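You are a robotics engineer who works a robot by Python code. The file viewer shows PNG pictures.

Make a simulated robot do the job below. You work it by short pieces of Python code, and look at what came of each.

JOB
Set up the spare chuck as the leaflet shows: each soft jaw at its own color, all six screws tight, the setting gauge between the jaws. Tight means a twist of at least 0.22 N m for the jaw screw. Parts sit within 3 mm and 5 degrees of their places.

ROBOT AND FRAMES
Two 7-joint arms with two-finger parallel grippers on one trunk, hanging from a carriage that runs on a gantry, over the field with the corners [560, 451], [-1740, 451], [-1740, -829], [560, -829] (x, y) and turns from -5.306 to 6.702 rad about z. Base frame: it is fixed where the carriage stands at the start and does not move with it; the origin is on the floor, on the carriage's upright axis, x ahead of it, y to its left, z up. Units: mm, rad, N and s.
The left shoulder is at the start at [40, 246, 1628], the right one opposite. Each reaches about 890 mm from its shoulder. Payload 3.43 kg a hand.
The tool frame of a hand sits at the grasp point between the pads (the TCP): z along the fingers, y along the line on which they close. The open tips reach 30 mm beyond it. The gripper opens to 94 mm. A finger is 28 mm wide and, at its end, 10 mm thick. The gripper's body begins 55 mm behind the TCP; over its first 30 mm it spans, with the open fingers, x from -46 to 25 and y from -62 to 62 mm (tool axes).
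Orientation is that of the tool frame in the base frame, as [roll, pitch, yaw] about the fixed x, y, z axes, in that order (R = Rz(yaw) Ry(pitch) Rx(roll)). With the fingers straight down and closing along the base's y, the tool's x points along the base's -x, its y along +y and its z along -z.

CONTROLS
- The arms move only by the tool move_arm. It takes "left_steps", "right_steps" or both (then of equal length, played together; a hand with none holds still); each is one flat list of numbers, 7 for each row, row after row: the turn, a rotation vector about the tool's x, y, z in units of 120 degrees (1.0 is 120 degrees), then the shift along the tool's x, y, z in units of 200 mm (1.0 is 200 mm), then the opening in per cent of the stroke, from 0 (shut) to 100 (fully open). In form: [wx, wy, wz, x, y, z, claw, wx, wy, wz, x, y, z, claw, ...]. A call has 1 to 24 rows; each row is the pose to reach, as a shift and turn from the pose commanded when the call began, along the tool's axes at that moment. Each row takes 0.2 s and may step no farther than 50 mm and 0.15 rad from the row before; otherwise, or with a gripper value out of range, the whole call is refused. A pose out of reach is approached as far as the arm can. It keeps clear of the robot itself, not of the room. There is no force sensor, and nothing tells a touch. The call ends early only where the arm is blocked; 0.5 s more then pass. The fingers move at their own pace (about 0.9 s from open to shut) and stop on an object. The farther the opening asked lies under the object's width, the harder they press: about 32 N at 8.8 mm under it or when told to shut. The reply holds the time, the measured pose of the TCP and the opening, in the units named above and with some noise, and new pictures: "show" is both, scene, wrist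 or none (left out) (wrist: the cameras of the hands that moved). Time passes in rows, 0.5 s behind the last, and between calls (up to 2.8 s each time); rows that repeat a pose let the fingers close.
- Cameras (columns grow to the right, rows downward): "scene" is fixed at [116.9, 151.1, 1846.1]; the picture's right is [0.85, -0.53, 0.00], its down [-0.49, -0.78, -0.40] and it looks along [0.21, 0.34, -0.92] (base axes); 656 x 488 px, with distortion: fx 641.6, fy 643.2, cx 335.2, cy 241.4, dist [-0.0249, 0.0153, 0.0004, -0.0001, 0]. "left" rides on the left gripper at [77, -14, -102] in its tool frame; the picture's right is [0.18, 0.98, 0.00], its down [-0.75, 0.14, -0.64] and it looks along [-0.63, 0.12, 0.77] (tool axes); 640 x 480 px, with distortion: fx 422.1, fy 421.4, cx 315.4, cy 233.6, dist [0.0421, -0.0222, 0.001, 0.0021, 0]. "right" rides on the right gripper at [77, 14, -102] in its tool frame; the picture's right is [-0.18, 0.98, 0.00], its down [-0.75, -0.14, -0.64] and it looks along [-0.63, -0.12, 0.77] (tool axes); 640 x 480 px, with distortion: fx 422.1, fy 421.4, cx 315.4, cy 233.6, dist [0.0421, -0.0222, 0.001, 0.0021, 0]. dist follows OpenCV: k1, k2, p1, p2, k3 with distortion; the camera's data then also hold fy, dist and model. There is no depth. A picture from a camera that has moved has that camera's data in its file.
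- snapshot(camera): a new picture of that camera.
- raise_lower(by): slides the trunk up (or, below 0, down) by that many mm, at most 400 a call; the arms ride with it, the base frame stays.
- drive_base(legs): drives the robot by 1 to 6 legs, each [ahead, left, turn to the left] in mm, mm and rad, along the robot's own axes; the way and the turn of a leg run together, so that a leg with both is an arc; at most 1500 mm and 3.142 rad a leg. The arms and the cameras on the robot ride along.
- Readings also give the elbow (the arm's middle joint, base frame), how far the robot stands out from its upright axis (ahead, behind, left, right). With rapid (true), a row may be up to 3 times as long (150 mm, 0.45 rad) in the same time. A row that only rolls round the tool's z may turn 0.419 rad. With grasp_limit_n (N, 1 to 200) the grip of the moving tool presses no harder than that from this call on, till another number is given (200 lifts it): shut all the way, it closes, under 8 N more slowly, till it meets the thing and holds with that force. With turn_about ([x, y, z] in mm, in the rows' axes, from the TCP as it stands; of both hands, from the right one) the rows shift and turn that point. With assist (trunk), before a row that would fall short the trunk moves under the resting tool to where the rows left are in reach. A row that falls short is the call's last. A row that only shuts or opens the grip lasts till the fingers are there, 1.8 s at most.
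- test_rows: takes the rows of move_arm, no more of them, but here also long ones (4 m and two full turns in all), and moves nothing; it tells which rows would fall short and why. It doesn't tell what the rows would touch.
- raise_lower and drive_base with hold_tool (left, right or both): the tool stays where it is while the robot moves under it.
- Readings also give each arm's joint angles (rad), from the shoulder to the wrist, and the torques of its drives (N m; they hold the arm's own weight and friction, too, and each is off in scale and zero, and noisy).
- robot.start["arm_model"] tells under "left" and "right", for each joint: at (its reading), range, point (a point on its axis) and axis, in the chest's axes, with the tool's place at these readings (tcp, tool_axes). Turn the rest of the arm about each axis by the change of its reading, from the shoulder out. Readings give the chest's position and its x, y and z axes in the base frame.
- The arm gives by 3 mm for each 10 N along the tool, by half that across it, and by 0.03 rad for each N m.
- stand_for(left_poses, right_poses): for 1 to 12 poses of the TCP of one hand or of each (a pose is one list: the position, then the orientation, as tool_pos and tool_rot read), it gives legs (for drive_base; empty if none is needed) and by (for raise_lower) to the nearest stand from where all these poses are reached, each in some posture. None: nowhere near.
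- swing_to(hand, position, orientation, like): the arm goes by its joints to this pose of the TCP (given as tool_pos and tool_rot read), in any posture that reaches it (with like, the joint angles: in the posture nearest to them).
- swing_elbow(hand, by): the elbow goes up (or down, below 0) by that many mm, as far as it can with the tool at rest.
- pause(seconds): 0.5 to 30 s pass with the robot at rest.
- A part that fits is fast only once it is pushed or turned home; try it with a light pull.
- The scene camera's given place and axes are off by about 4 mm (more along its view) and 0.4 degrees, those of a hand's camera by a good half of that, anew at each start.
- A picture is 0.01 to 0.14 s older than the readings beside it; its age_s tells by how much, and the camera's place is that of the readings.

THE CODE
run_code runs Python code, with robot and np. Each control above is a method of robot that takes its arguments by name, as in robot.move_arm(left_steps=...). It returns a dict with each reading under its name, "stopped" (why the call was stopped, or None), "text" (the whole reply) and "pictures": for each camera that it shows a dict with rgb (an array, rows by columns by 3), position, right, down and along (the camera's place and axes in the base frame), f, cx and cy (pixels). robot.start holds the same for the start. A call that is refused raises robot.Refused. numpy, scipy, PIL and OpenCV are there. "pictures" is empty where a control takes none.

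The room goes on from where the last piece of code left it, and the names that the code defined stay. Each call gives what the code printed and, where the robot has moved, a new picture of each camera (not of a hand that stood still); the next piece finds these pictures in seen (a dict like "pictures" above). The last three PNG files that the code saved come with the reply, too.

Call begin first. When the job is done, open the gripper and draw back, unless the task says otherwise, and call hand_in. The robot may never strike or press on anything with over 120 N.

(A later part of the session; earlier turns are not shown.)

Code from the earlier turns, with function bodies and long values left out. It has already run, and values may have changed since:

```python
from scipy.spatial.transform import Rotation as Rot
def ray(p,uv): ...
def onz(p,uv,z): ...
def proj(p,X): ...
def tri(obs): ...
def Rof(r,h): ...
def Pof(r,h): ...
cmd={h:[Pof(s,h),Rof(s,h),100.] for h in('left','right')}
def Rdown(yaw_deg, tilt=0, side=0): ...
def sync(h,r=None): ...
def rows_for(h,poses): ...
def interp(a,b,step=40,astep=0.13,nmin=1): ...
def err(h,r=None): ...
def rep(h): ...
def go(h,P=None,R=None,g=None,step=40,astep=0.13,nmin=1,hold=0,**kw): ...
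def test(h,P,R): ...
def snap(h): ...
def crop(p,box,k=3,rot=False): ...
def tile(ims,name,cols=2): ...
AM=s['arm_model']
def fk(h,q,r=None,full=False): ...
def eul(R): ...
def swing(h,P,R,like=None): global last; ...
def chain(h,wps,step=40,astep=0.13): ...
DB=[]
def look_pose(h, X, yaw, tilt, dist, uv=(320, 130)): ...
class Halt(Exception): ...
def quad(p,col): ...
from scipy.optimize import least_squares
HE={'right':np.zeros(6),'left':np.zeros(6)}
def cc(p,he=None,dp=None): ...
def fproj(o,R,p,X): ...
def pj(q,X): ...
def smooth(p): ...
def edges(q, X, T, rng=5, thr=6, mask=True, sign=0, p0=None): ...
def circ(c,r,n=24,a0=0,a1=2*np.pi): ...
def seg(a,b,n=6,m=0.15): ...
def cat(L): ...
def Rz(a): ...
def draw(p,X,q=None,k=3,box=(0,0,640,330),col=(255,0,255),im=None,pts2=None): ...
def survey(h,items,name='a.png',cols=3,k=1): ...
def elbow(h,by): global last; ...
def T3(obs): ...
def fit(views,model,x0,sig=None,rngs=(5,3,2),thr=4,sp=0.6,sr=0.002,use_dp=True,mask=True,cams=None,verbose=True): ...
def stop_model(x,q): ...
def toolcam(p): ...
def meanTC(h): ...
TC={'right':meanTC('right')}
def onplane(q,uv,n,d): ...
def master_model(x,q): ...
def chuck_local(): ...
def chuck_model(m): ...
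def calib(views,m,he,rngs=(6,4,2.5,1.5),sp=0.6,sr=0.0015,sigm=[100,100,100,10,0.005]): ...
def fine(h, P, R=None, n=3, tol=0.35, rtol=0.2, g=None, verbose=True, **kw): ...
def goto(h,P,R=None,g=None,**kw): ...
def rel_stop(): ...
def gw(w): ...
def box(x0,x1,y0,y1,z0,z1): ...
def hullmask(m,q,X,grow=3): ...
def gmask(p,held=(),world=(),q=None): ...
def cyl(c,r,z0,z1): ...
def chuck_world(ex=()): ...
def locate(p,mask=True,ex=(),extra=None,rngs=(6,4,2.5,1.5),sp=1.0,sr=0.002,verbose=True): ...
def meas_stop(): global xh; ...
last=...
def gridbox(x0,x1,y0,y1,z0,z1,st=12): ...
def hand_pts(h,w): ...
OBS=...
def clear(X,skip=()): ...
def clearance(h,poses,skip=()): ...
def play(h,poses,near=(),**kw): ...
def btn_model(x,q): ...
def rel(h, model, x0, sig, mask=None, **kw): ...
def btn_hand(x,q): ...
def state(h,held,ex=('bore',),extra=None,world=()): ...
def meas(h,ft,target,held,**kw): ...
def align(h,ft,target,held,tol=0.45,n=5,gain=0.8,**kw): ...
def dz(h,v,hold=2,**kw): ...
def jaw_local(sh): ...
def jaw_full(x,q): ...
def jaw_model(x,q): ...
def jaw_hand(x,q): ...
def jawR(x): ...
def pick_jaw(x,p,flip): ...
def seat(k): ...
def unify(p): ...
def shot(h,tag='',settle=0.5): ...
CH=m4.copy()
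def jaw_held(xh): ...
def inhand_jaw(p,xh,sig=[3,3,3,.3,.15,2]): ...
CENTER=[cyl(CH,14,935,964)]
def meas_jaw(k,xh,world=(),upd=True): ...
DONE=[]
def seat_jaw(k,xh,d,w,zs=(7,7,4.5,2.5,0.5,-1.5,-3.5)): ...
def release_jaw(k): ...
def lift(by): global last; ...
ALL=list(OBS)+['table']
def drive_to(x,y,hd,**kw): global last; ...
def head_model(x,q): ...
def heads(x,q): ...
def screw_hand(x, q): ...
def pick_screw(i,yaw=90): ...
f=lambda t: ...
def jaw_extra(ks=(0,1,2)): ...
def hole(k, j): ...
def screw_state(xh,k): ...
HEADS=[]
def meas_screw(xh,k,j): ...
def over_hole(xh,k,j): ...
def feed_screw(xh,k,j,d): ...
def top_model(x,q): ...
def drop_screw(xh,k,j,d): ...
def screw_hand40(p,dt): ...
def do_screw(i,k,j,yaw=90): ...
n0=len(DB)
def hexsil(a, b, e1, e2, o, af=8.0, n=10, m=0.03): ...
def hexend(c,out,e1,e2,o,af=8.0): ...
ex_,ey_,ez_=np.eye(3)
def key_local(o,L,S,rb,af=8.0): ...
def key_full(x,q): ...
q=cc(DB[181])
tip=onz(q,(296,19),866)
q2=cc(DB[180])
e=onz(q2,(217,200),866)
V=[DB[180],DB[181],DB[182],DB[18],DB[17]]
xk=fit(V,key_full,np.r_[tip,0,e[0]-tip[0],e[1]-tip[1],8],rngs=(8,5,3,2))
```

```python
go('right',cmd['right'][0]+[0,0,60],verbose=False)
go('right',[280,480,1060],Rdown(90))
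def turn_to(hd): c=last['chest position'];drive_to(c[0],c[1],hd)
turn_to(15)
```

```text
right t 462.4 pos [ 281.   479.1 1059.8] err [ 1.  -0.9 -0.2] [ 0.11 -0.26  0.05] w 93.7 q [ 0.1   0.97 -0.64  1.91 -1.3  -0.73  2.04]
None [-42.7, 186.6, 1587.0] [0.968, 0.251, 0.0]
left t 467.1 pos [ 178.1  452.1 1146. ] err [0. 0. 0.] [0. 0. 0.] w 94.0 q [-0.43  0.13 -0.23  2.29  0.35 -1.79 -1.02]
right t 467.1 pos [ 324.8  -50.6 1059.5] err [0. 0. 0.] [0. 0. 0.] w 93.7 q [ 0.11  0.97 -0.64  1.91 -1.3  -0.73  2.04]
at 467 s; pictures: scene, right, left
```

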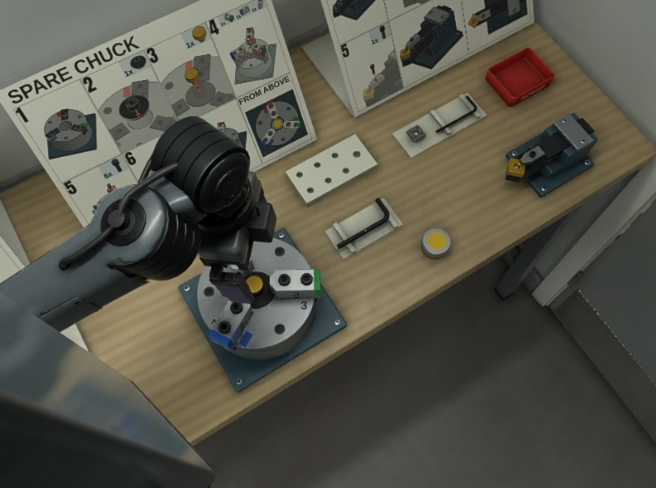

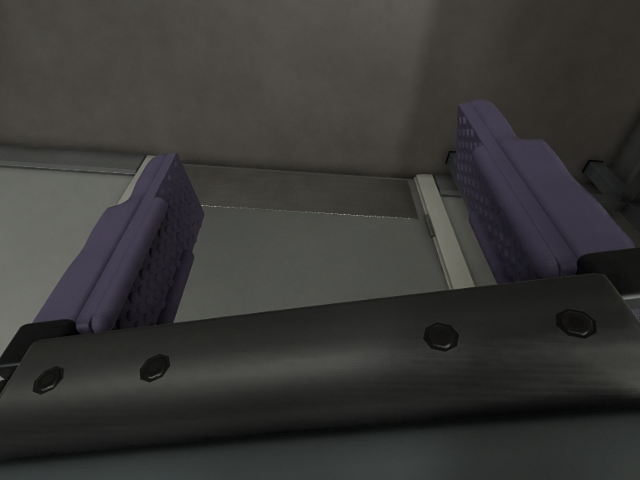

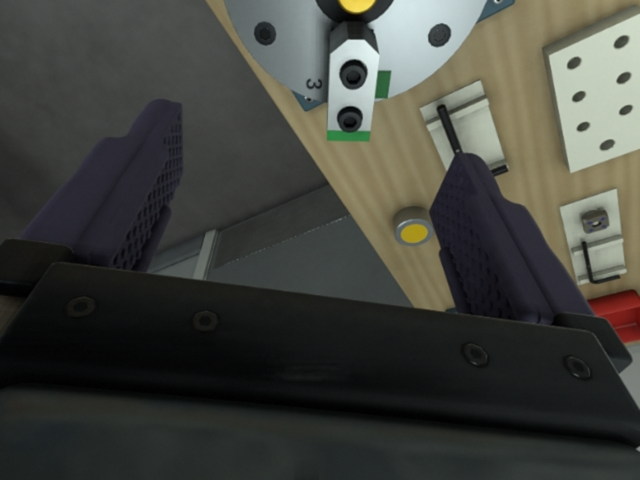

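```python
n0=len(DB);C=CH[:3]
for yaw,tilt,dist in [(-40,0,250),(-80,0,240),(-80,15,250),(-30,20,250),(0,0,240),(45,0,240),(80,0,250),(50,18,250),(10,-8,240),(0,0,265)]:
    P,R=look_pose('left',C,yaw,tilt,dist,(320,130))
    try: go('left',P,R)
    except Halt as e:
        print('skip',yaw,tilt,str(e)[:150])
        if 'stopped' in str(e): raise
        continue
    shot('left','cal')
LV=DB[n0:];tile([crop(p,(0,0,640,330),1) for p in LV],'a.png',3)
```

```text
left t 468.2 pos [ 152.9  488.  1055.8] err [ 1.91 -1.03 -1.12] [-0.01 -0.07  0.09] w 94.0 q [-0.49  0.07 -0.12  2.07  0.34 -1.58 -1.16]
left t 470.2 pos [ 170.6  500.3 1048.6] err [ 2.64 -0.34  0.65] [0.01 0.27 0.04] w 94.0 q [-0.44 -0.    0.01  2.01  0.02 -1.58 -1.68]
left t 472.9 pos [ 162.2  535.6 1044.7] err [ 1.2   0.71 -0.06] [-0.11 -0.11  0.06] w 94.0 q [-0.26 -0.2   0.26  1.9   0.79 -1.74 -2.73]
skip -30 20 reach: left hand would fall short: row 3, 4, 5, 6, 7 (row 3: the arm would meet the robot's body; short by 4.0 mm and 0.07 rad; another posture of the
left t 476.1 pos [ 155.4  467.8 1048.5] err [ 1.74 -0.26  0.55] [-0.09 -0.11  0.09] w 94.0 q [-0.35  0.21 -0.45  1.99  1.21 -1.61 -0.98]
left t 478.3 pos [ 168.4  451.4 1047.5] err [ 1.46 -0.15 -0.45] [-0.02 -0.02  0.24] w 94.0 q [-0.29  0.24 -0.53  1.96  1.21 -1.62 -0.09]
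left t 480.2 pos [ 185.8  444.6 1057.2] err [2.39 0.68 0.28] [0.04 0.2  0.36] w 94.0 q [-0.22  0.28 -0.61  1.95  1.2  -1.68  0.61]
left t 482.2 pos [ 145.5  419.6 1041.1] err [ 1.81  0.81 -0.29] [-0.05 -0.14 -0.11] w 94.0 q [-0.02  0.62 -1.29  2.01  1.22 -1.41  0.75]
left t 484.6 pos [ 172.3  466.9 1052.4] err [1.09 0.55 1.86] [-0.32 -0.03 -0.12] w 94.0 q [-0.34  0.13 -0.24  1.96  0.4  -1.75 -0.21]
left t 485.9 pos [ 144.8  465.9 1070.9] err [1.92 0.11 0.51] [-0.09  0.06  0.03] w 94.0 q [-0.52  0.13 -0.21  2.14  0.35 -1.61 -0.36]
at 486 s; pictures: scene, left, a.png
```

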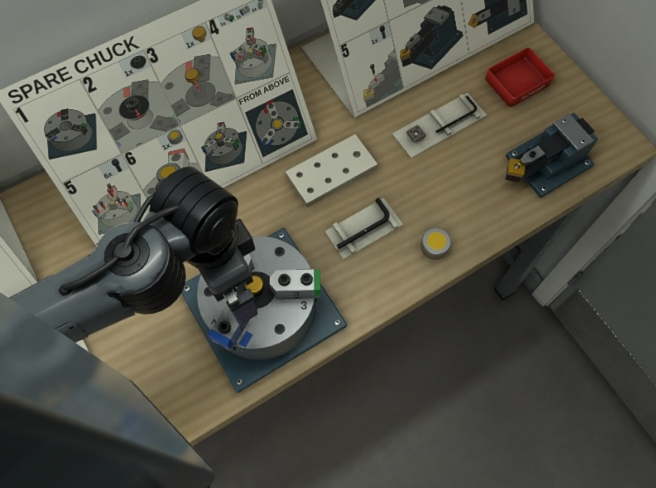

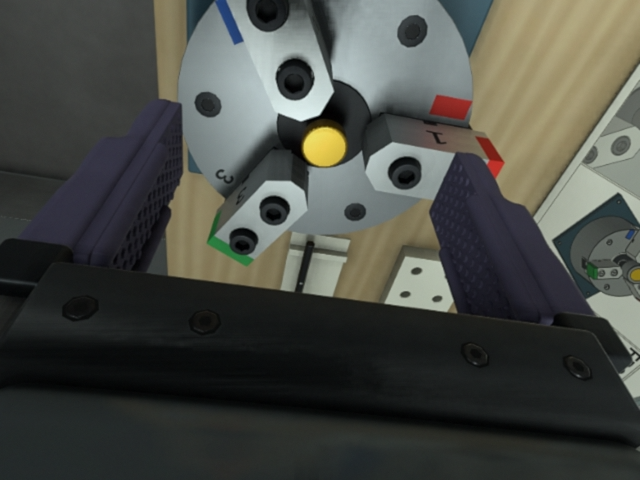

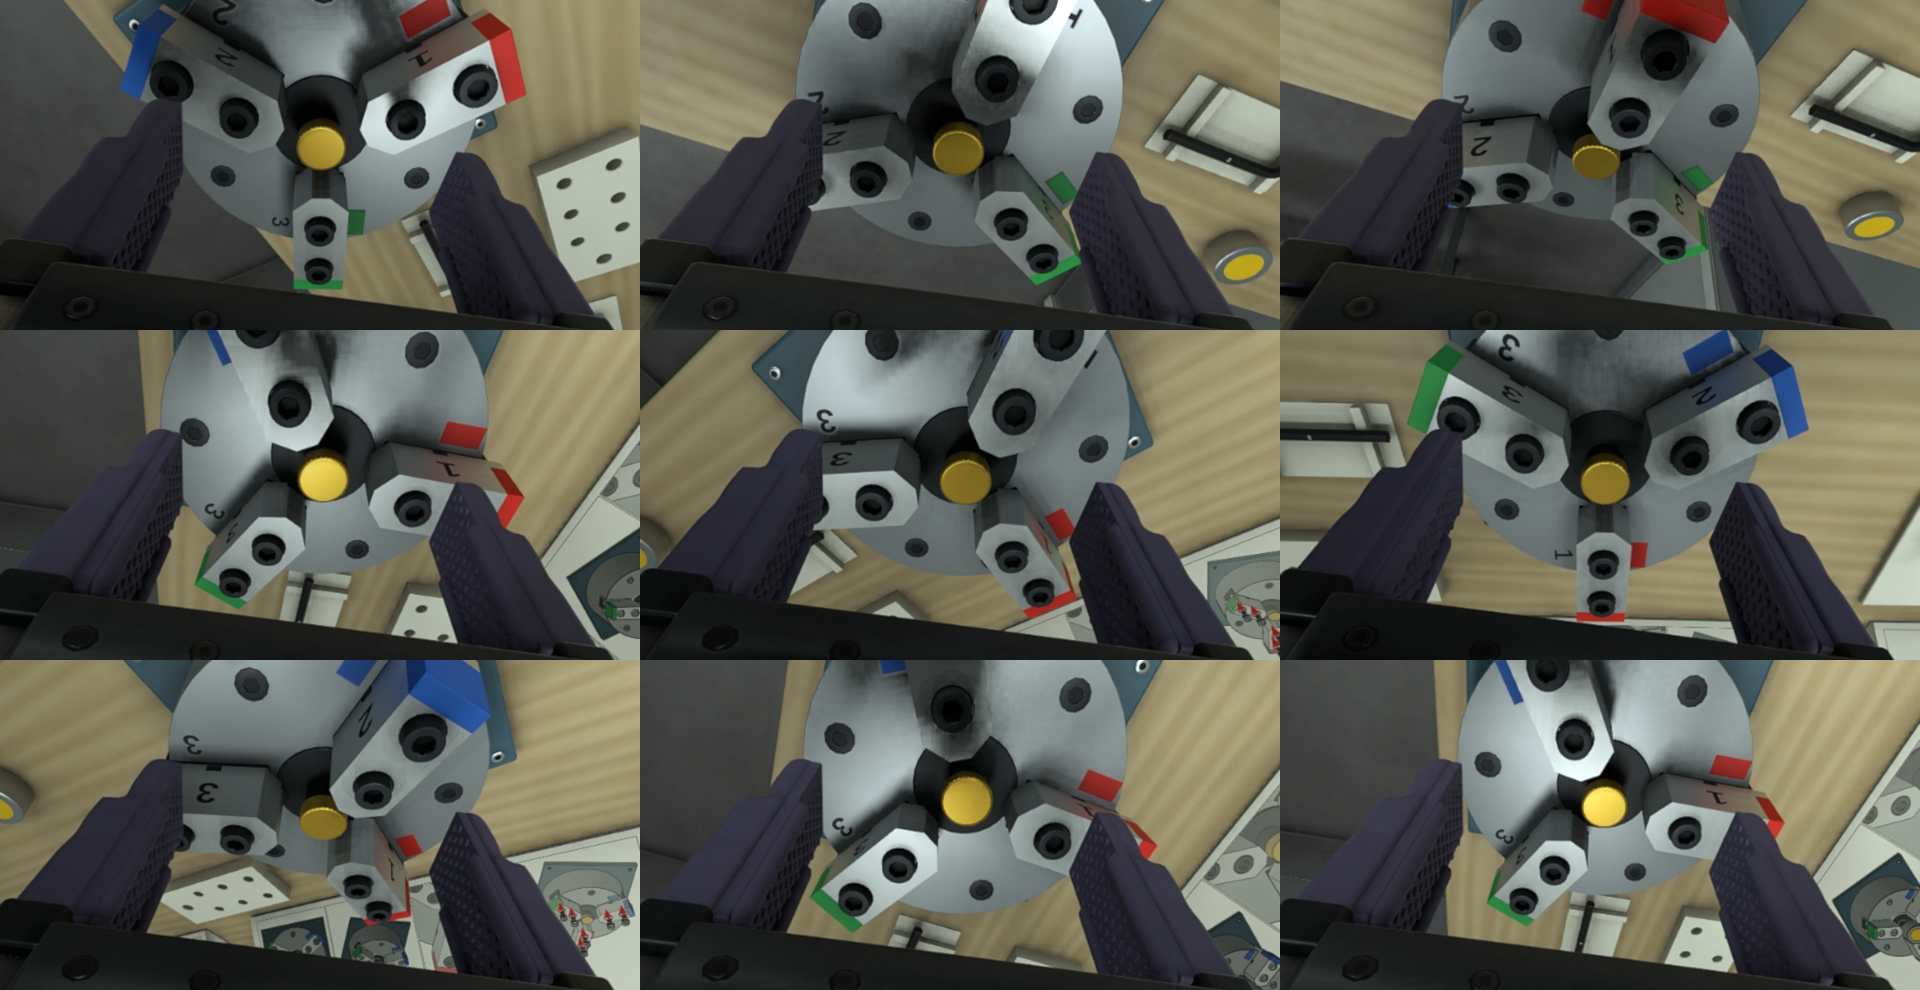

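```python
t_,R_=meanTC('left');print(t_);TC['left']=(np.array([77.13,-14.19,-102.19]),R_)
for p in LV: unify(p)
def calib2(views,he,rngs=(7,4,2.5,1.5),sp=0.45,sr=0.001):
    n=len(views);dp=np.zeros((n,6));X,T=chuck_world(('bore',)+tuple(DONE))
    for rng in rngs:
        obs=[]
        for i,p in enumerate(views):
            q=cc(p,he,dp[i]);obs.append(edges(q,X,T,rng+1,2.5,p0=p,mask=gmask(p,[],CENTER+HEADS,q)))
        def res(x):
            h=x[:6];d=x[6:].reshape(-1,6);out=[]
            for i,p in enumerate(views):
                idx,u,nn=obs[i];out.append(((pj(cc(p,h,d[i]),X[idx])-u)*nn).sum(1))
            res.o=out;out=np.concatenate(out);c=(rng/4)**2
            out=np.sign(out)*np.sqrt(c*np.log1p(out**2/c))/0.4
            return np.concatenate([out,h[:3]/0.004,h[3:]/2,d[:,:3].ravel()/sr,d[:,3:].ravel()/sp])
        x=least_squares(res,np.r_[he,dp.ravel()],x_scale='jac',max_nfev=15).x;he=x[:6];dp=x[6:].reshape(-1,6);res(x)
    print([(len(o),np.median(abs(o)).round(2).item()) for o in res.o]);return he,dp
heL,dpL=calib2(LV,np.zeros(6));print(np.degrees(heL[:3]),heL[3:]);print(np.c_[np.degrees(dpL[:,:3]),dpL[:,3:]])
HE['left']=heL
```

```text
[  77.15  -14.24 -100.9 ]
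[(92, 0.15), (110, 0.13), (112, 0.16), (113, 0.16), (106, 0.14), (98, 0.15), (98, 0.12), (125, 0.19), (129, 0.18)]
[-0.14 -0.18 -0.11] [-0.21  1.28 -2.88]
[[ 0.03  0.   -0.02  0.25  0.33 -0.29]
 [ 0.03 -0.01  0.01  0.57  0.29 -0.66]
 [-0.    0.01  0.02  1.26 -0.9  -0.01]
 [ 0.02 -0.03 -0.    0.47  0.19  0.68]
 [-0.01 -0.02  0.02  0.14 -0.15  0.15]
 [-0.03 -0.02  0.01  0.38 -1.43 -0.1 ]
 [ 0.01 -0.04  0.03  0.04 -0.64  0.79]
 [-0.02 -0.   -0.01 -0.1  -0.65 -0.05]
 [ 0.02 -0.02 -0.06  0.38 -0.4  -0.15]]
at 486 s; pictures: none, as the robot has not moved
```

```python
go('left',g=0,hold=5);p=shot('left');tq=toolcam(p)
pr=[x for x in DB if x['h']=='right' and x['w']<1][0];tr=toolcam(pr)
X=np.vstack([seg([14,0,30],[14,0,-30],13,0)[0],seg([14,-10,30],[14,10,30],9,0)[0]])
tile([draw(p,X,tq,5,(240,100,400,300)),draw(pr,X,tr,5,(240,100,400,300))],'a.png')
go('left',g=gw(24),hold=2)
```

```text
left t 488.5 pos [ 144.9  465.9 1070.8] err [2.02 0.11 0.41] [-0.09  0.17  0.15] w 0.1 q [-0.52  0.13 -0.21  2.14  0.35 -1.61 -0.36]
left t 490.2 pos [ 144.9  465.9 1070.8] err [2.02 0.11 0.41] [-0.09  0.17  0.15] w 24.1 q [-0.52  0.13 -0.21  2.14  0.35 -1.61 -0.36]
at 490 s; pictures: scene, left, a.png
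```

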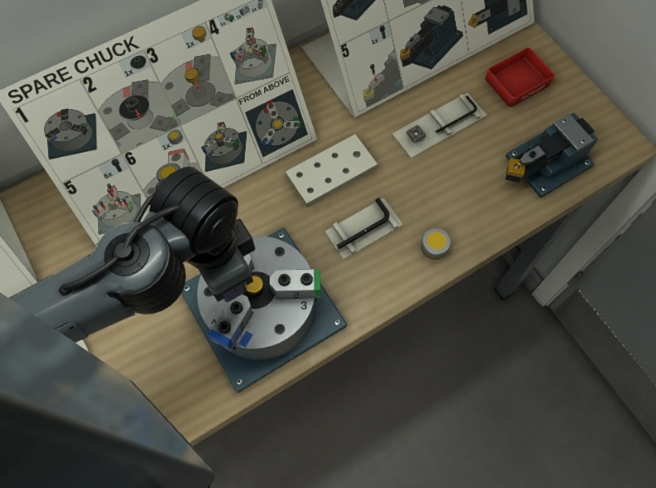

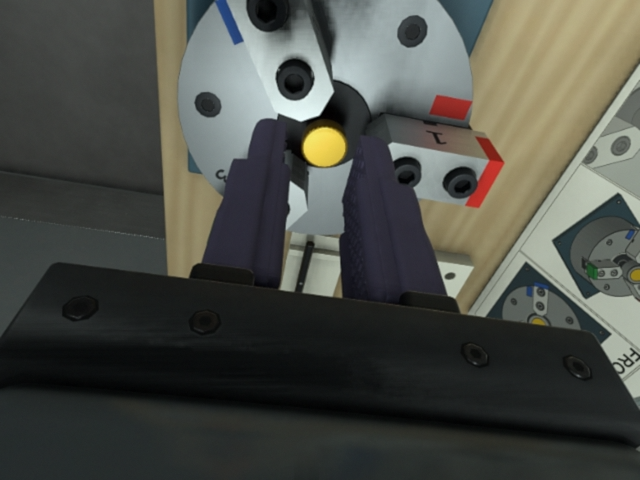

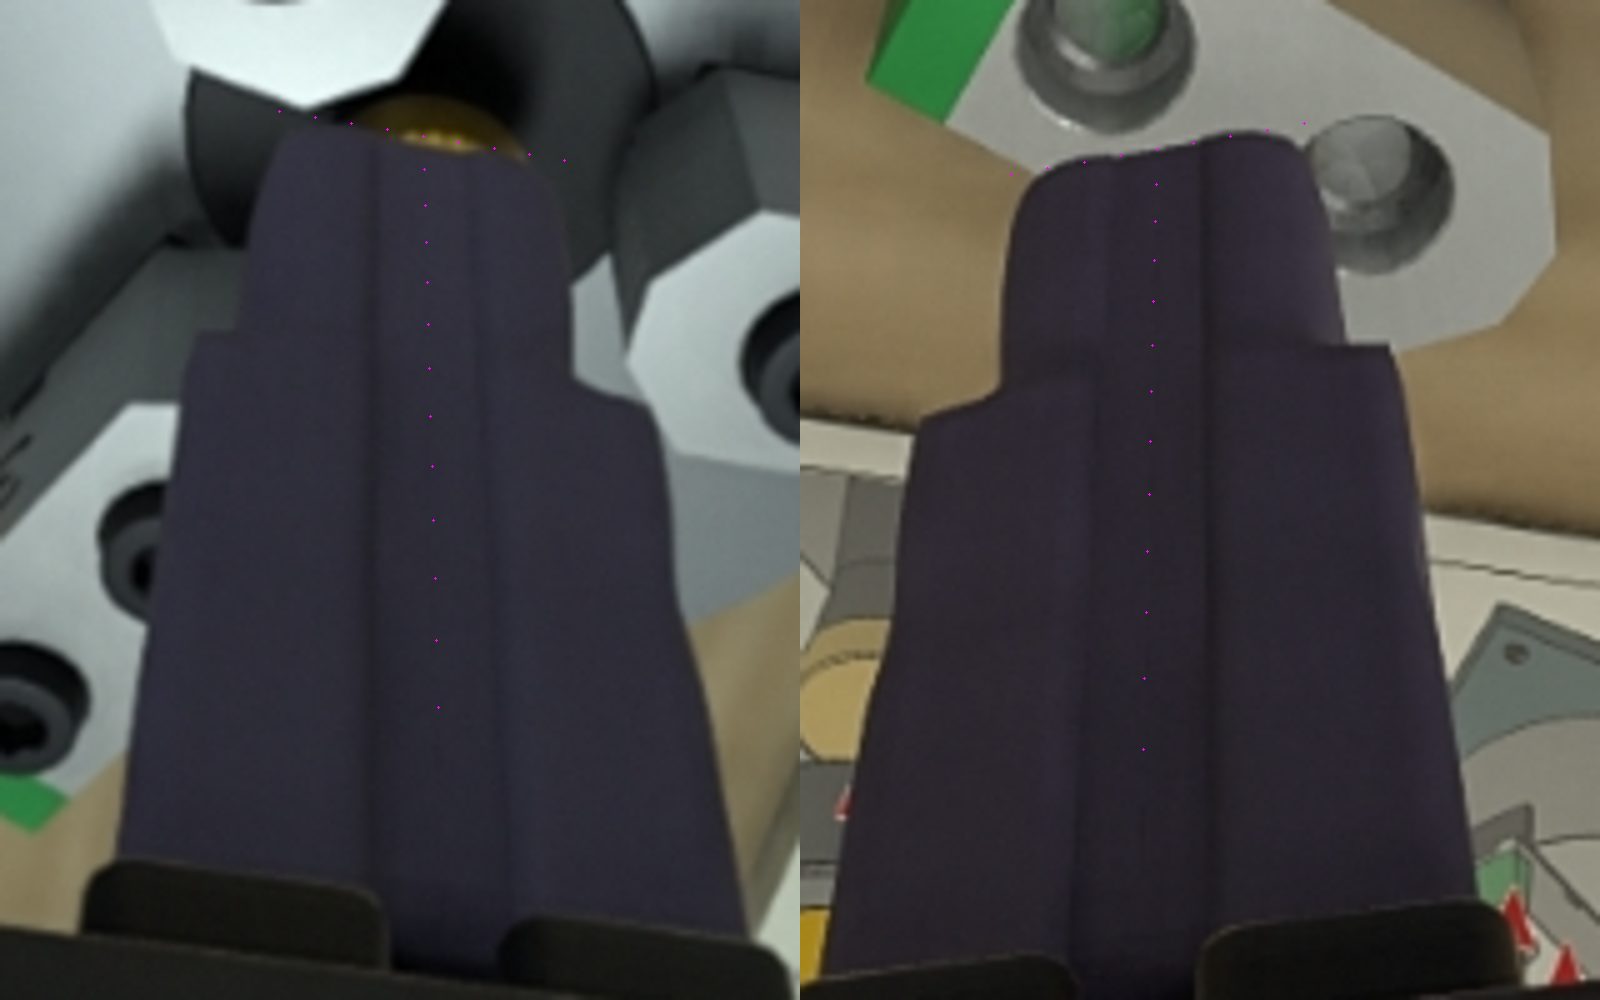

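```python
go('left',[300,490,1075],Rdown(0),verbose=False)
lift(-60)
KEY0=xk[:4].copy();KL,KS,AF=103.3,39.5,7.6
def key_model(x,q): return key_full(np.r_[x[:4],KL,KS,AF],q)
G=KEY0[:3]+Rz(KEY0[3])@[48,0,0]
go('left',[G[0],G[1],1000],Rdown(KEY0[3]),g=gw(26))
go('left',[G[0],G[1],915],hold=2,near=ALL)
x,p=rel('left',key_model,KEY0,[5,5,2,3]);Gk=x[:3]+Rz(x[3])@[48,0,0];print(p['R'].T@(Gk-p['P']))
draw(p,key_model(x,cc(p))[0],None,2.5).save('a.png')
```

```text
None [-43.1, 185.1, 1527.1]
left t 494.7 pos [382.3 496.4 999.7] err [-1.23  1.97 -0.3 ] [-0.09 -0.34 -0.14] w 26.0 q [ 0.18 -0.02 -0.17  1.45  0.26 -1.62 -0.35]
left t 495.7 pos [384.  495.1 915.5] err [0.47 0.67 0.5 ] [-0.09 -0.34 -0.02] w 26.0 q [ 0.22 -0.07 -0.1   1.15  0.22 -1.37 -0.36]
fit n 70 med 0.15 x [337.01 495.33 864.75  -0.18]
[-0.94 -0.17 49.76]
at 496 s; pictures: scene, right, left, a.png
```

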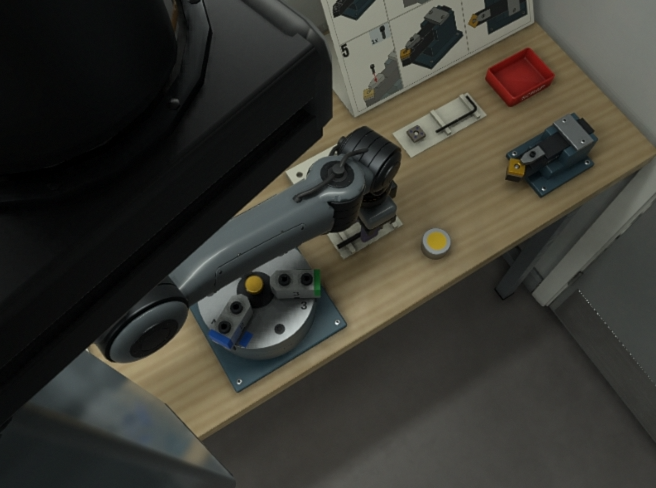

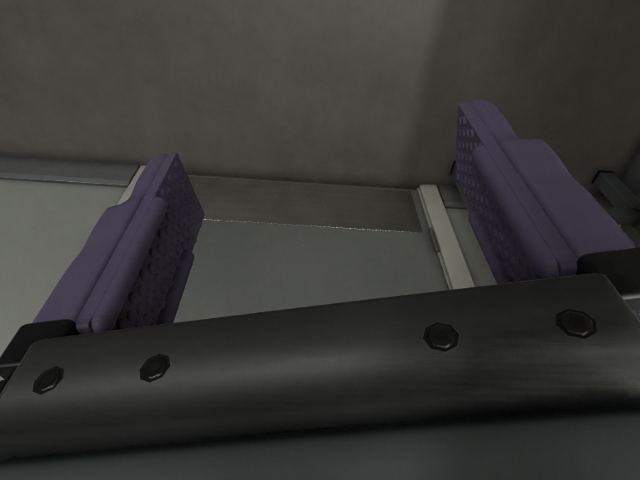

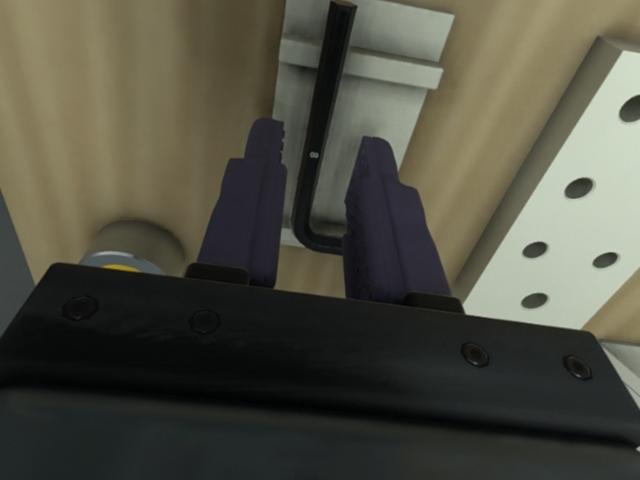

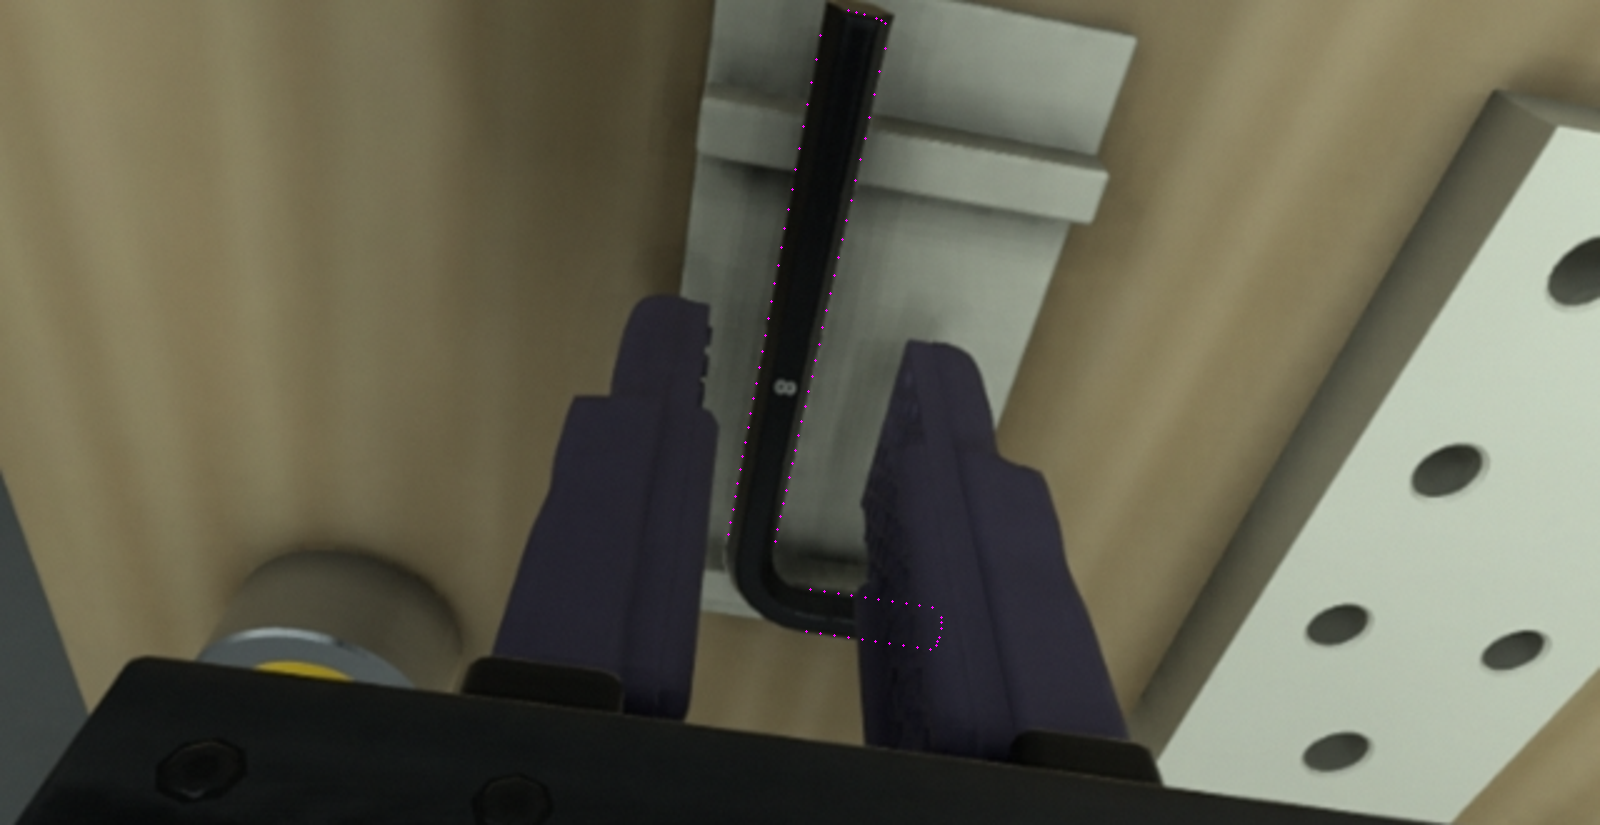

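```python
go('left',cmd['left'][0]+[0,0.2,-28.5],g=gw(20),step=8,hold=2,near=ALL)
pk0=shot('left');x=fit([pk0],key_model,KEY0,sig=[1,5,.7,3],use_dp=False,mask=gmask(pk0));print(pk0['R'].T@(x[:3]+Rz(x[3])@[48,0,0]-pk0['P']))
PICKCMD=[cmd['left'][0].copy(),cmd['left'][1].copy()]
go('left',g=0,hold=7,near=ALL,grasp_limit_n=20)
pk1=shot('left')
go('left',cmd['left'][0]+[0,0,30],step=6,near=ALL,hold=1)
pk2=shot('left')
tile([crop(p,(220,0,420,310),3) for p in(pk0,pk1,pk2)],'a.png',3)
```

```text
left t 497.1 pos [384.3 495.8 886.2] err [ 0.77  1.17 -0.3 ] [-0.03 -0.11 -0.08] w 20.0 q [ 0.26 -0.08 -0.08  1.02  0.2  -1.27 -0.35]
fit n 54 med 0.18 x [336.13 495.6  864.78  -0.47]
[ 0.56 -0.73 21.24]
left t 500.2 pos [384.5 495.8 886.4] err [ 0.97  1.17 -0.1 ] [-0.03 -0.11 -0.08] w 8.1 q [ 0.26 -0.08 -0.08  1.02  0.2  -1.27 -0.35]
left t 502.1 pos [384.1 494.7 916.8] err [0.57 0.07 0.3 ] [-0.03 -0.11 -0.14] w 8.1 q [ 0.22 -0.07 -0.1   1.16  0.22 -1.38 -0.36]
at 503 s; pictures: scene, left, a.png
```

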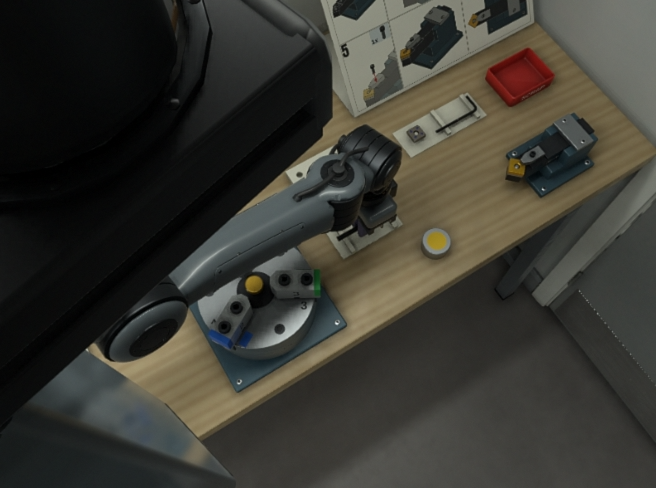

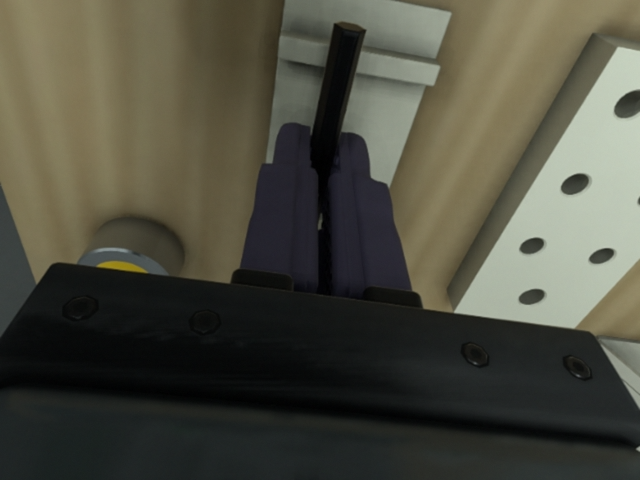

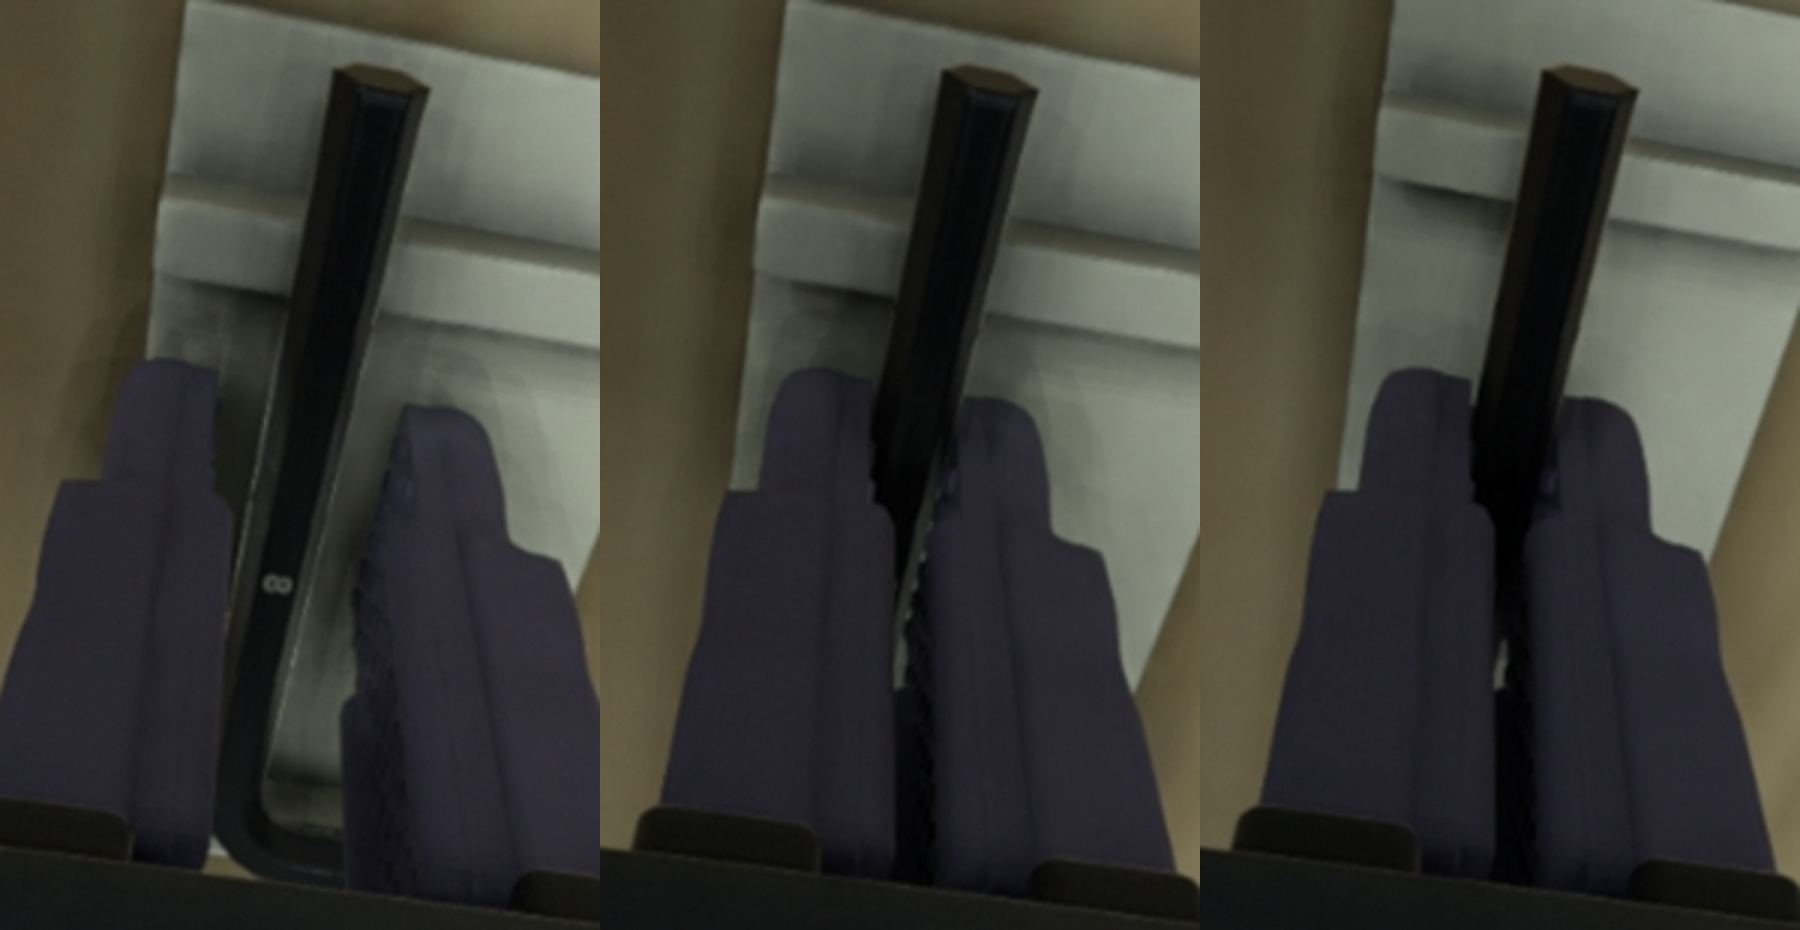

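```python
KLH=(np.array([48.5,0,21.2]),np.diag([-1.,1,-1]))      # key in left tool
def KRH_(zs=2.0,x0=0.0): return (np.array([x0,0,KL+zs]),np.array([[0,0,-1.],[-1,0,0],[0,1,0]]).T)  # key in right tool: u=-z, v=-x, w=+y
KRH=KRH_();print(np.linalg.det(KRH[1]))
def tool_for(Kp,KR,inh): R=KR@inh[1].T;return Kp-R@inh[0],R
def key_of(P,R,inh): return P+R@inh[0],R@inh[1]
LIM={h:np.array(AM[h]['range']) for h in AM}
def ik(h,P,R,q0,r,wq=0.02):
    def res(q):
        p,Rr=fk(h,q,r);return np.r_[(p-P)/100,Rot.from_matrix(Rr@R.T).as_rotvec(),wq*(q-q0)]
    lo,hi=LIM[h].T;lo=lo+0.05;lo[1]=0.0
    so=least_squares(res,np.clip(q0,lo+1e-3,hi-0.06),bounds=(lo,hi-0.05),max_nfev=40);return so.x,np.linalg.norm(so.fun[:6])
rs={'chest position':[-43,186,1587],'chest axes':[[0,1,0],[-1,0,0],[0,0,1]]}
qn=np.array([-0.1,0.3,-0.4,1.6,0,-1.0,0]);out=[]
for zR in ([-0.707,0.4,-0.58],[-0.4,0.4,-0.82],[-0.6,0.7,-0.4],[-0.2,0.2,-0.96],[-0.8,0.55,-0.25]):
    zR=np.array(zR)/np.linalg.norm(zR);u=-zR
    a=np.array([1.,0,0])-zR*zR[0];a/=np.linalg.norm(a)
    for ro in (-60,-30,0,30,60):
        zL=Rot.from_rotvec(zR*np.radians(ro)).apply(a);w=-zL;KR=np.c_[u,np.cross(w,u),w];Kp=np.array([-20,540,1060.])-u*60
        qs=[ik(h,*tool_for(Kp,KR,inh),qn,rs) for h,inh in(('right',KRH),('left',KLH))]
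        print(zR,ro,zL,'R',qs[0][0],round(qs[0][1],3),'L',qs[1][0],round(qs[1][1],3))
```

```text
1.0
[-0.71  0.4  -0.58] -60 [0.35 0.91 0.2 ] R [-0.23  0.55 -0.53  1.91 -0.53 -0.33  0.01] 0.0 L [-0.24  0.04 -0.81  1.11  0.6   0.84 -0.71] 0.002
[-0.71  0.4  -0.58] -30 [ 0.61  0.76 -0.22] R [-0.29  0.45 -0.4   1.9  -0.63 -0.36  0.46] 0.001 L [-0.24  0.38 -0.86  1.61  0.23  0.15 -0.78] 0.001
[-0.71  0.4  -0.58] 0 [ 0.71  0.4  -0.58] R [-0.34  0.33 -0.28  1.89 -0.74 -0.41  0.9 ] 0.001 L [-0.08  0.48 -0.74  1.78 -0.38 -0.36 -0.52] 0.0
[-0.71  0.4  -0.58] 30 [ 0.61 -0.06 -0.79] R [-0.37  0.21 -0.16  1.88 -0.85 -0.46  1.35] 0.001 L [ 0.27  0.33 -0.67  1.56 -1.21 -0.52 -0.1 ] 0.001
[-0.71  0.4  -0.58] 60 [ 0.35 -0.51 -0.78] R [-0.39  0.09 -0.05  1.87 -0.95 -0.51  1.79] 0.001 L [ 0.9   0.15 -1.36  0.99 -1.42  0.06  0.1 ] 0.003
[-0.4   0.4  -0.82] -60 [0.46 0.87 0.2 ] R [-0.25  0.35 -0.54  2.03 -0.42 -0.98 -0.05] 0.0 L [-0.25  0.09 -0.74  1.16  0.34  0.86 -0.47] 0.001
[-0.4   0.4  -0.82] -30 [ 0.79  0.6  -0.09] R [-0.37  0.15 -0.37  2.03 -0.41 -1.02  0.2 ] 0.001 L [-0.16  0.4  -0.77  1.48 -0.11  0.41 -0.48] 0.001
[-0.4   0.4  -0.82] 0 [ 0.92  0.18 -0.36] R [-0.44  0.   -0.28  2.03 -0.39 -1.05  0.52] 0.001 L [ 0.06  0.46 -0.69  1.49 -0.74  0.13 -0.4 ] 0.001
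[-0.4   0.4  -0.82] 30 [ 0.79 -0.3  -0.53] R [-0.44  0.   -0.28  2.03 -0.38 -1.05  1.04] 0.002 L [ 0.4   0.25 -0.62  1.11 -1.4  -0.1  -0.42] 0.001
[-0.4   0.4  -0.82] 60 [ 0.46 -0.69 -0.56] R [-0.44  0.   -0.28  2.03 -0.38 -1.05  1.56] 0.003 L [ 1.15  0.   -2.19  0.8  -0.87  1.05  0.07] 0.004
[-0.6  0.7 -0.4] -60 [0.4  0.69 0.6 ] R [-0.37  0.52 -0.7   1.87  0.07 -0.1  -0.57] 0.001 L [-0.02  0.   -0.63  0.71 -0.15  1.42 -1.26] 0.163
[-0.6  0.7 -0.4] -30 [0.69 0.7  0.18] R [-0.44  0.43 -0.57  1.87 -0.04 -0.1  -0.12] 0.001 L [-0.08  0.31 -0.98  1.22  0.34  0.78 -0.84] 0.001
[-0.6  0.7 -0.4] 0 [ 0.8   0.52 -0.3 ] R [-0.51  0.32 -0.44  1.87 -0.18 -0.11  0.32] 0.001 L [-0.08  0.52 -0.87  1.64 -0.12  0.11 -0.91] 0.001
[-0.6  0.7 -0.4] 30 [ 0.69  0.2  -0.69] R [-0.56  0.2  -0.3   1.86 -0.32 -0.13  0.75] 0.001 L [ 0.11  0.49 -0.77  1.74 -0.72 -0.44 -0.63] 0.001
[-0.6  0.7 -0.4] 60 [ 0.4  -0.17 -0.9 ] R [-0.59  0.06 -0.17  1.86 -0.47 -0.16  1.18] 0.001 L [ 0.49  0.26 -0.85  1.43 -1.42 -0.61 -0.18] 0.001
[-0.2   0.2  -0.96] -60 [0.49 0.87 0.08] R [-0.22  0.03 -0.45  1.97 -0.29 -1.48 -0.34] 0.001 L [-0.31  0.12 -0.68  1.31  0.21  0.67 -0.27] 0.001
[-0.2   0.2  -0.96] -30 [ 0.85  0.52 -0.07] R [-0.23  0.03 -0.5   1.97 -0.04 -1.48 -0.02] 0.0 L [-0.14  0.37 -0.69  1.42 -0.31  0.47 -0.24] 0.001
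[-0.2   0.2  -0.96] 0 [ 0.98  0.04 -0.2 ] R [-0.22  0.03 -0.56  1.97  0.22 -1.48  0.3 ] 0.0 L [ 0.19  0.38 -0.7   1.21 -0.95  0.4  -0.31] 0.002
[-0.2   0.2  -0.96] 30 [ 0.85 -0.45 -0.27] R [-0.21  0.03 -0.61  1.96  0.48 -1.48  0.61] 0.001 L [ 0.83  0.28 -1.63  0.85 -0.91  0.95 -0.11] 0.004
[-0.2   0.2  -0.96] 60 [ 0.49 -0.83 -0.27] R [-0.18  0.   -0.66  1.94  0.76 -1.48  0.89] 0.001 L [ 1.03  0.   -2.46  0.63  0.17  1.46  0.82] 0.116
[-0.8   0.55 -0.25] -60 [0.3  0.72 0.62] R [-0.25  0.6  -0.68  1.72 -0.19  0.23 -0.51] 0.001 L [-0.07  0.   -0.61  0.77 -0.1   1.38 -1.5 ] 0.243
[-0.8   0.55 -0.25] -30 [0.52 0.84 0.17] R [-0.32  0.51 -0.54  1.71 -0.33  0.21 -0.07] 0.001 L [-0.15  0.22 -0.99  1.2   0.61  0.72 -0.97] 0.001
[-0.8   0.55 -0.25] 0 [ 0.6   0.73 -0.33] R [-0.37  0.41 -0.39  1.7  -0.49  0.18  0.36] 0.001 L [-0.18  0.45 -0.94  1.7   0.26 -0.04 -1.1 ] 0.001
[-0.8   0.55 -0.25] 30 [ 0.52  0.42 -0.74] R [-0.41  0.29 -0.24  1.68 -0.65  0.13  0.78] 0.001 L [ 0.01  0.49 -0.88  1.87 -0.26 -0.72 -0.77] 0.0
[-0.8   0.55 -0.25] 60 [ 0.3   0.   -0.95] R [-0.43  0.17 -0.1   1.66 -0.8   0.07  1.22] 0.001 L [ 0.36  0.21 -0.76  1.58 -1.41 -0.95  0.04] 0.001
at 503 s; pictures: none, as the robot has not moved
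```

```python
go('left',cmd['left'][0]*[1,1,0]+[0,0,1020],near=ALL,verbose=False)
go('left',[260,460,1040],verbose=False)
lift(60)
turn_to(90)
zR=np.array([-0.707,0.4,-0.58]);zR/=np.linalg.norm(zR);u=-zR
a=np.array([1.,0,0])-zR*zR[0];a/=np.linalg.norm(a);w=-Rot.from_rotvec(zR*np.radians(-10)).apply(a)
HKR=np.c_[u,np.cross(w,u),w];HKp=np.array([-20,540,1040.])-u*60
PL,RL=tool_for(HKp,HKR,KLH);PR,RR=tool_for(HKp,HKR,KRH);print(PL,PR)
go('left',PL,RL,step=25,astep=0.08);print(last['left_elbow'])
```

```text
None [-43.2, 185.9, 1586.6]
None [-43.2, 185.9, 1586.6] [-0.0076, 1.0, 0.0]
left t 512.3 pos [-235.2  546.6 1099.4] err [0. 0. 0.] [0. 0. 0.] w 8.1 q [-0.18 -0.11  0.02  1.95 -0.5  -1.78  0.19]
right t 512.3 pos [ 277.4  483.5 1058.8] err [0. 0. 0.] [0. 0. 0.] w 93.7 q [ 0.1   0.97 -0.64  1.91 -1.3  -0.73  2.04]
[ -42.88  533.18 1043.4 ] [  12.09  521.85 1066.32]
left t 517.3 pos [ -42.7  534.7 1044.6] err [0.18 1.52 1.2 ] [ 0.02 -0.07  0.11] w 8.1 q [-0.01  0.54 -1.    1.69 -0.   -0.16 -0.54]
[-442.9, 235.4, 1280.8]
at 517 s; pictures: scene, right, left
```

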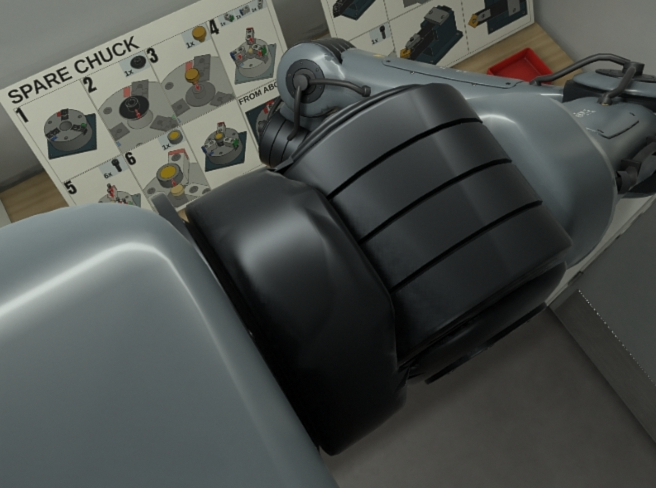

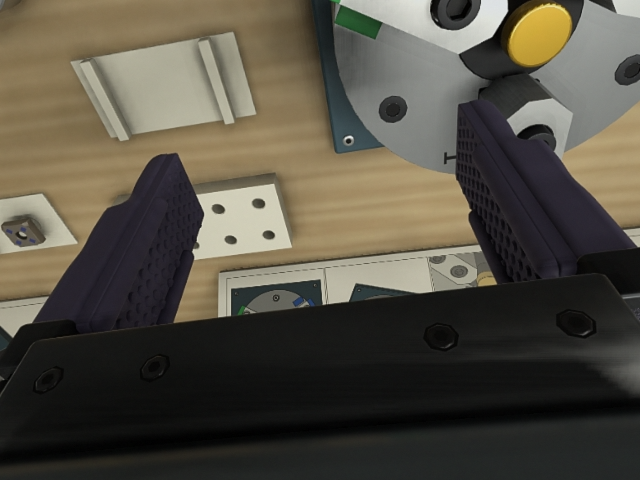

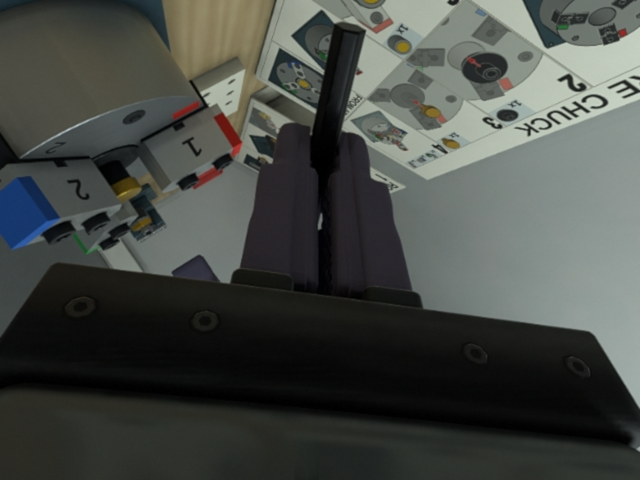

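```python
go('right',PR+u*120,RR,g=gw(44),step=30,astep=0.1);print(last['right_elbow'])
go('right',PR+u*70,step=15,hold=2)
p=shot('right');pl=shot('left',settle=0)
def key6(x,q):
    R=Rot.from_rotvec(np.radians(x[3:6])).as_matrix()@key6.R;c=x[:3]-R@[key6.u,0,0]
    X,T=key_local(R.T@(q['position']-c),KL,KS,12,AF);sel=key6.sel(X)
    return X@R.T+c+np.where(sel,0,1e5)[:,None]*q['right'],T@R.T
key6.u=80.;key6.sel=lambda X:(X[:,0]>66)|(X[:,0]<30)
Kp,KR=key_of(pl['P'],pl['R'],KLH);key6.R=KR
x0=np.r_[Kp+KR@[key6.u,0,0],0,0,0]
draw(p,key6(x0,cc(p))[0],None,2.8).save('a.png')
```

```text
right t 520.0 pos [  96.2  472.6 1135.5] err [-0.89 -1.16 -0.55] [ 0.02  0.12 -0.08] w 44.1 q [-0.35  1.02 -0.58  2.17 -0.28 -0.17  1.09]
[485.8, 188.4, 1399.3]
right t 521.4 pos [  61.9  493.8 1107.1] err [0.23 0.01 0.1 ] [ 0.08  0.08 -0.18] w 44.1 q [-0.24  0.86 -0.65  2.05 -0.34 -0.23  1.04]
at 522 s; pictures: scene, right, a.png
```

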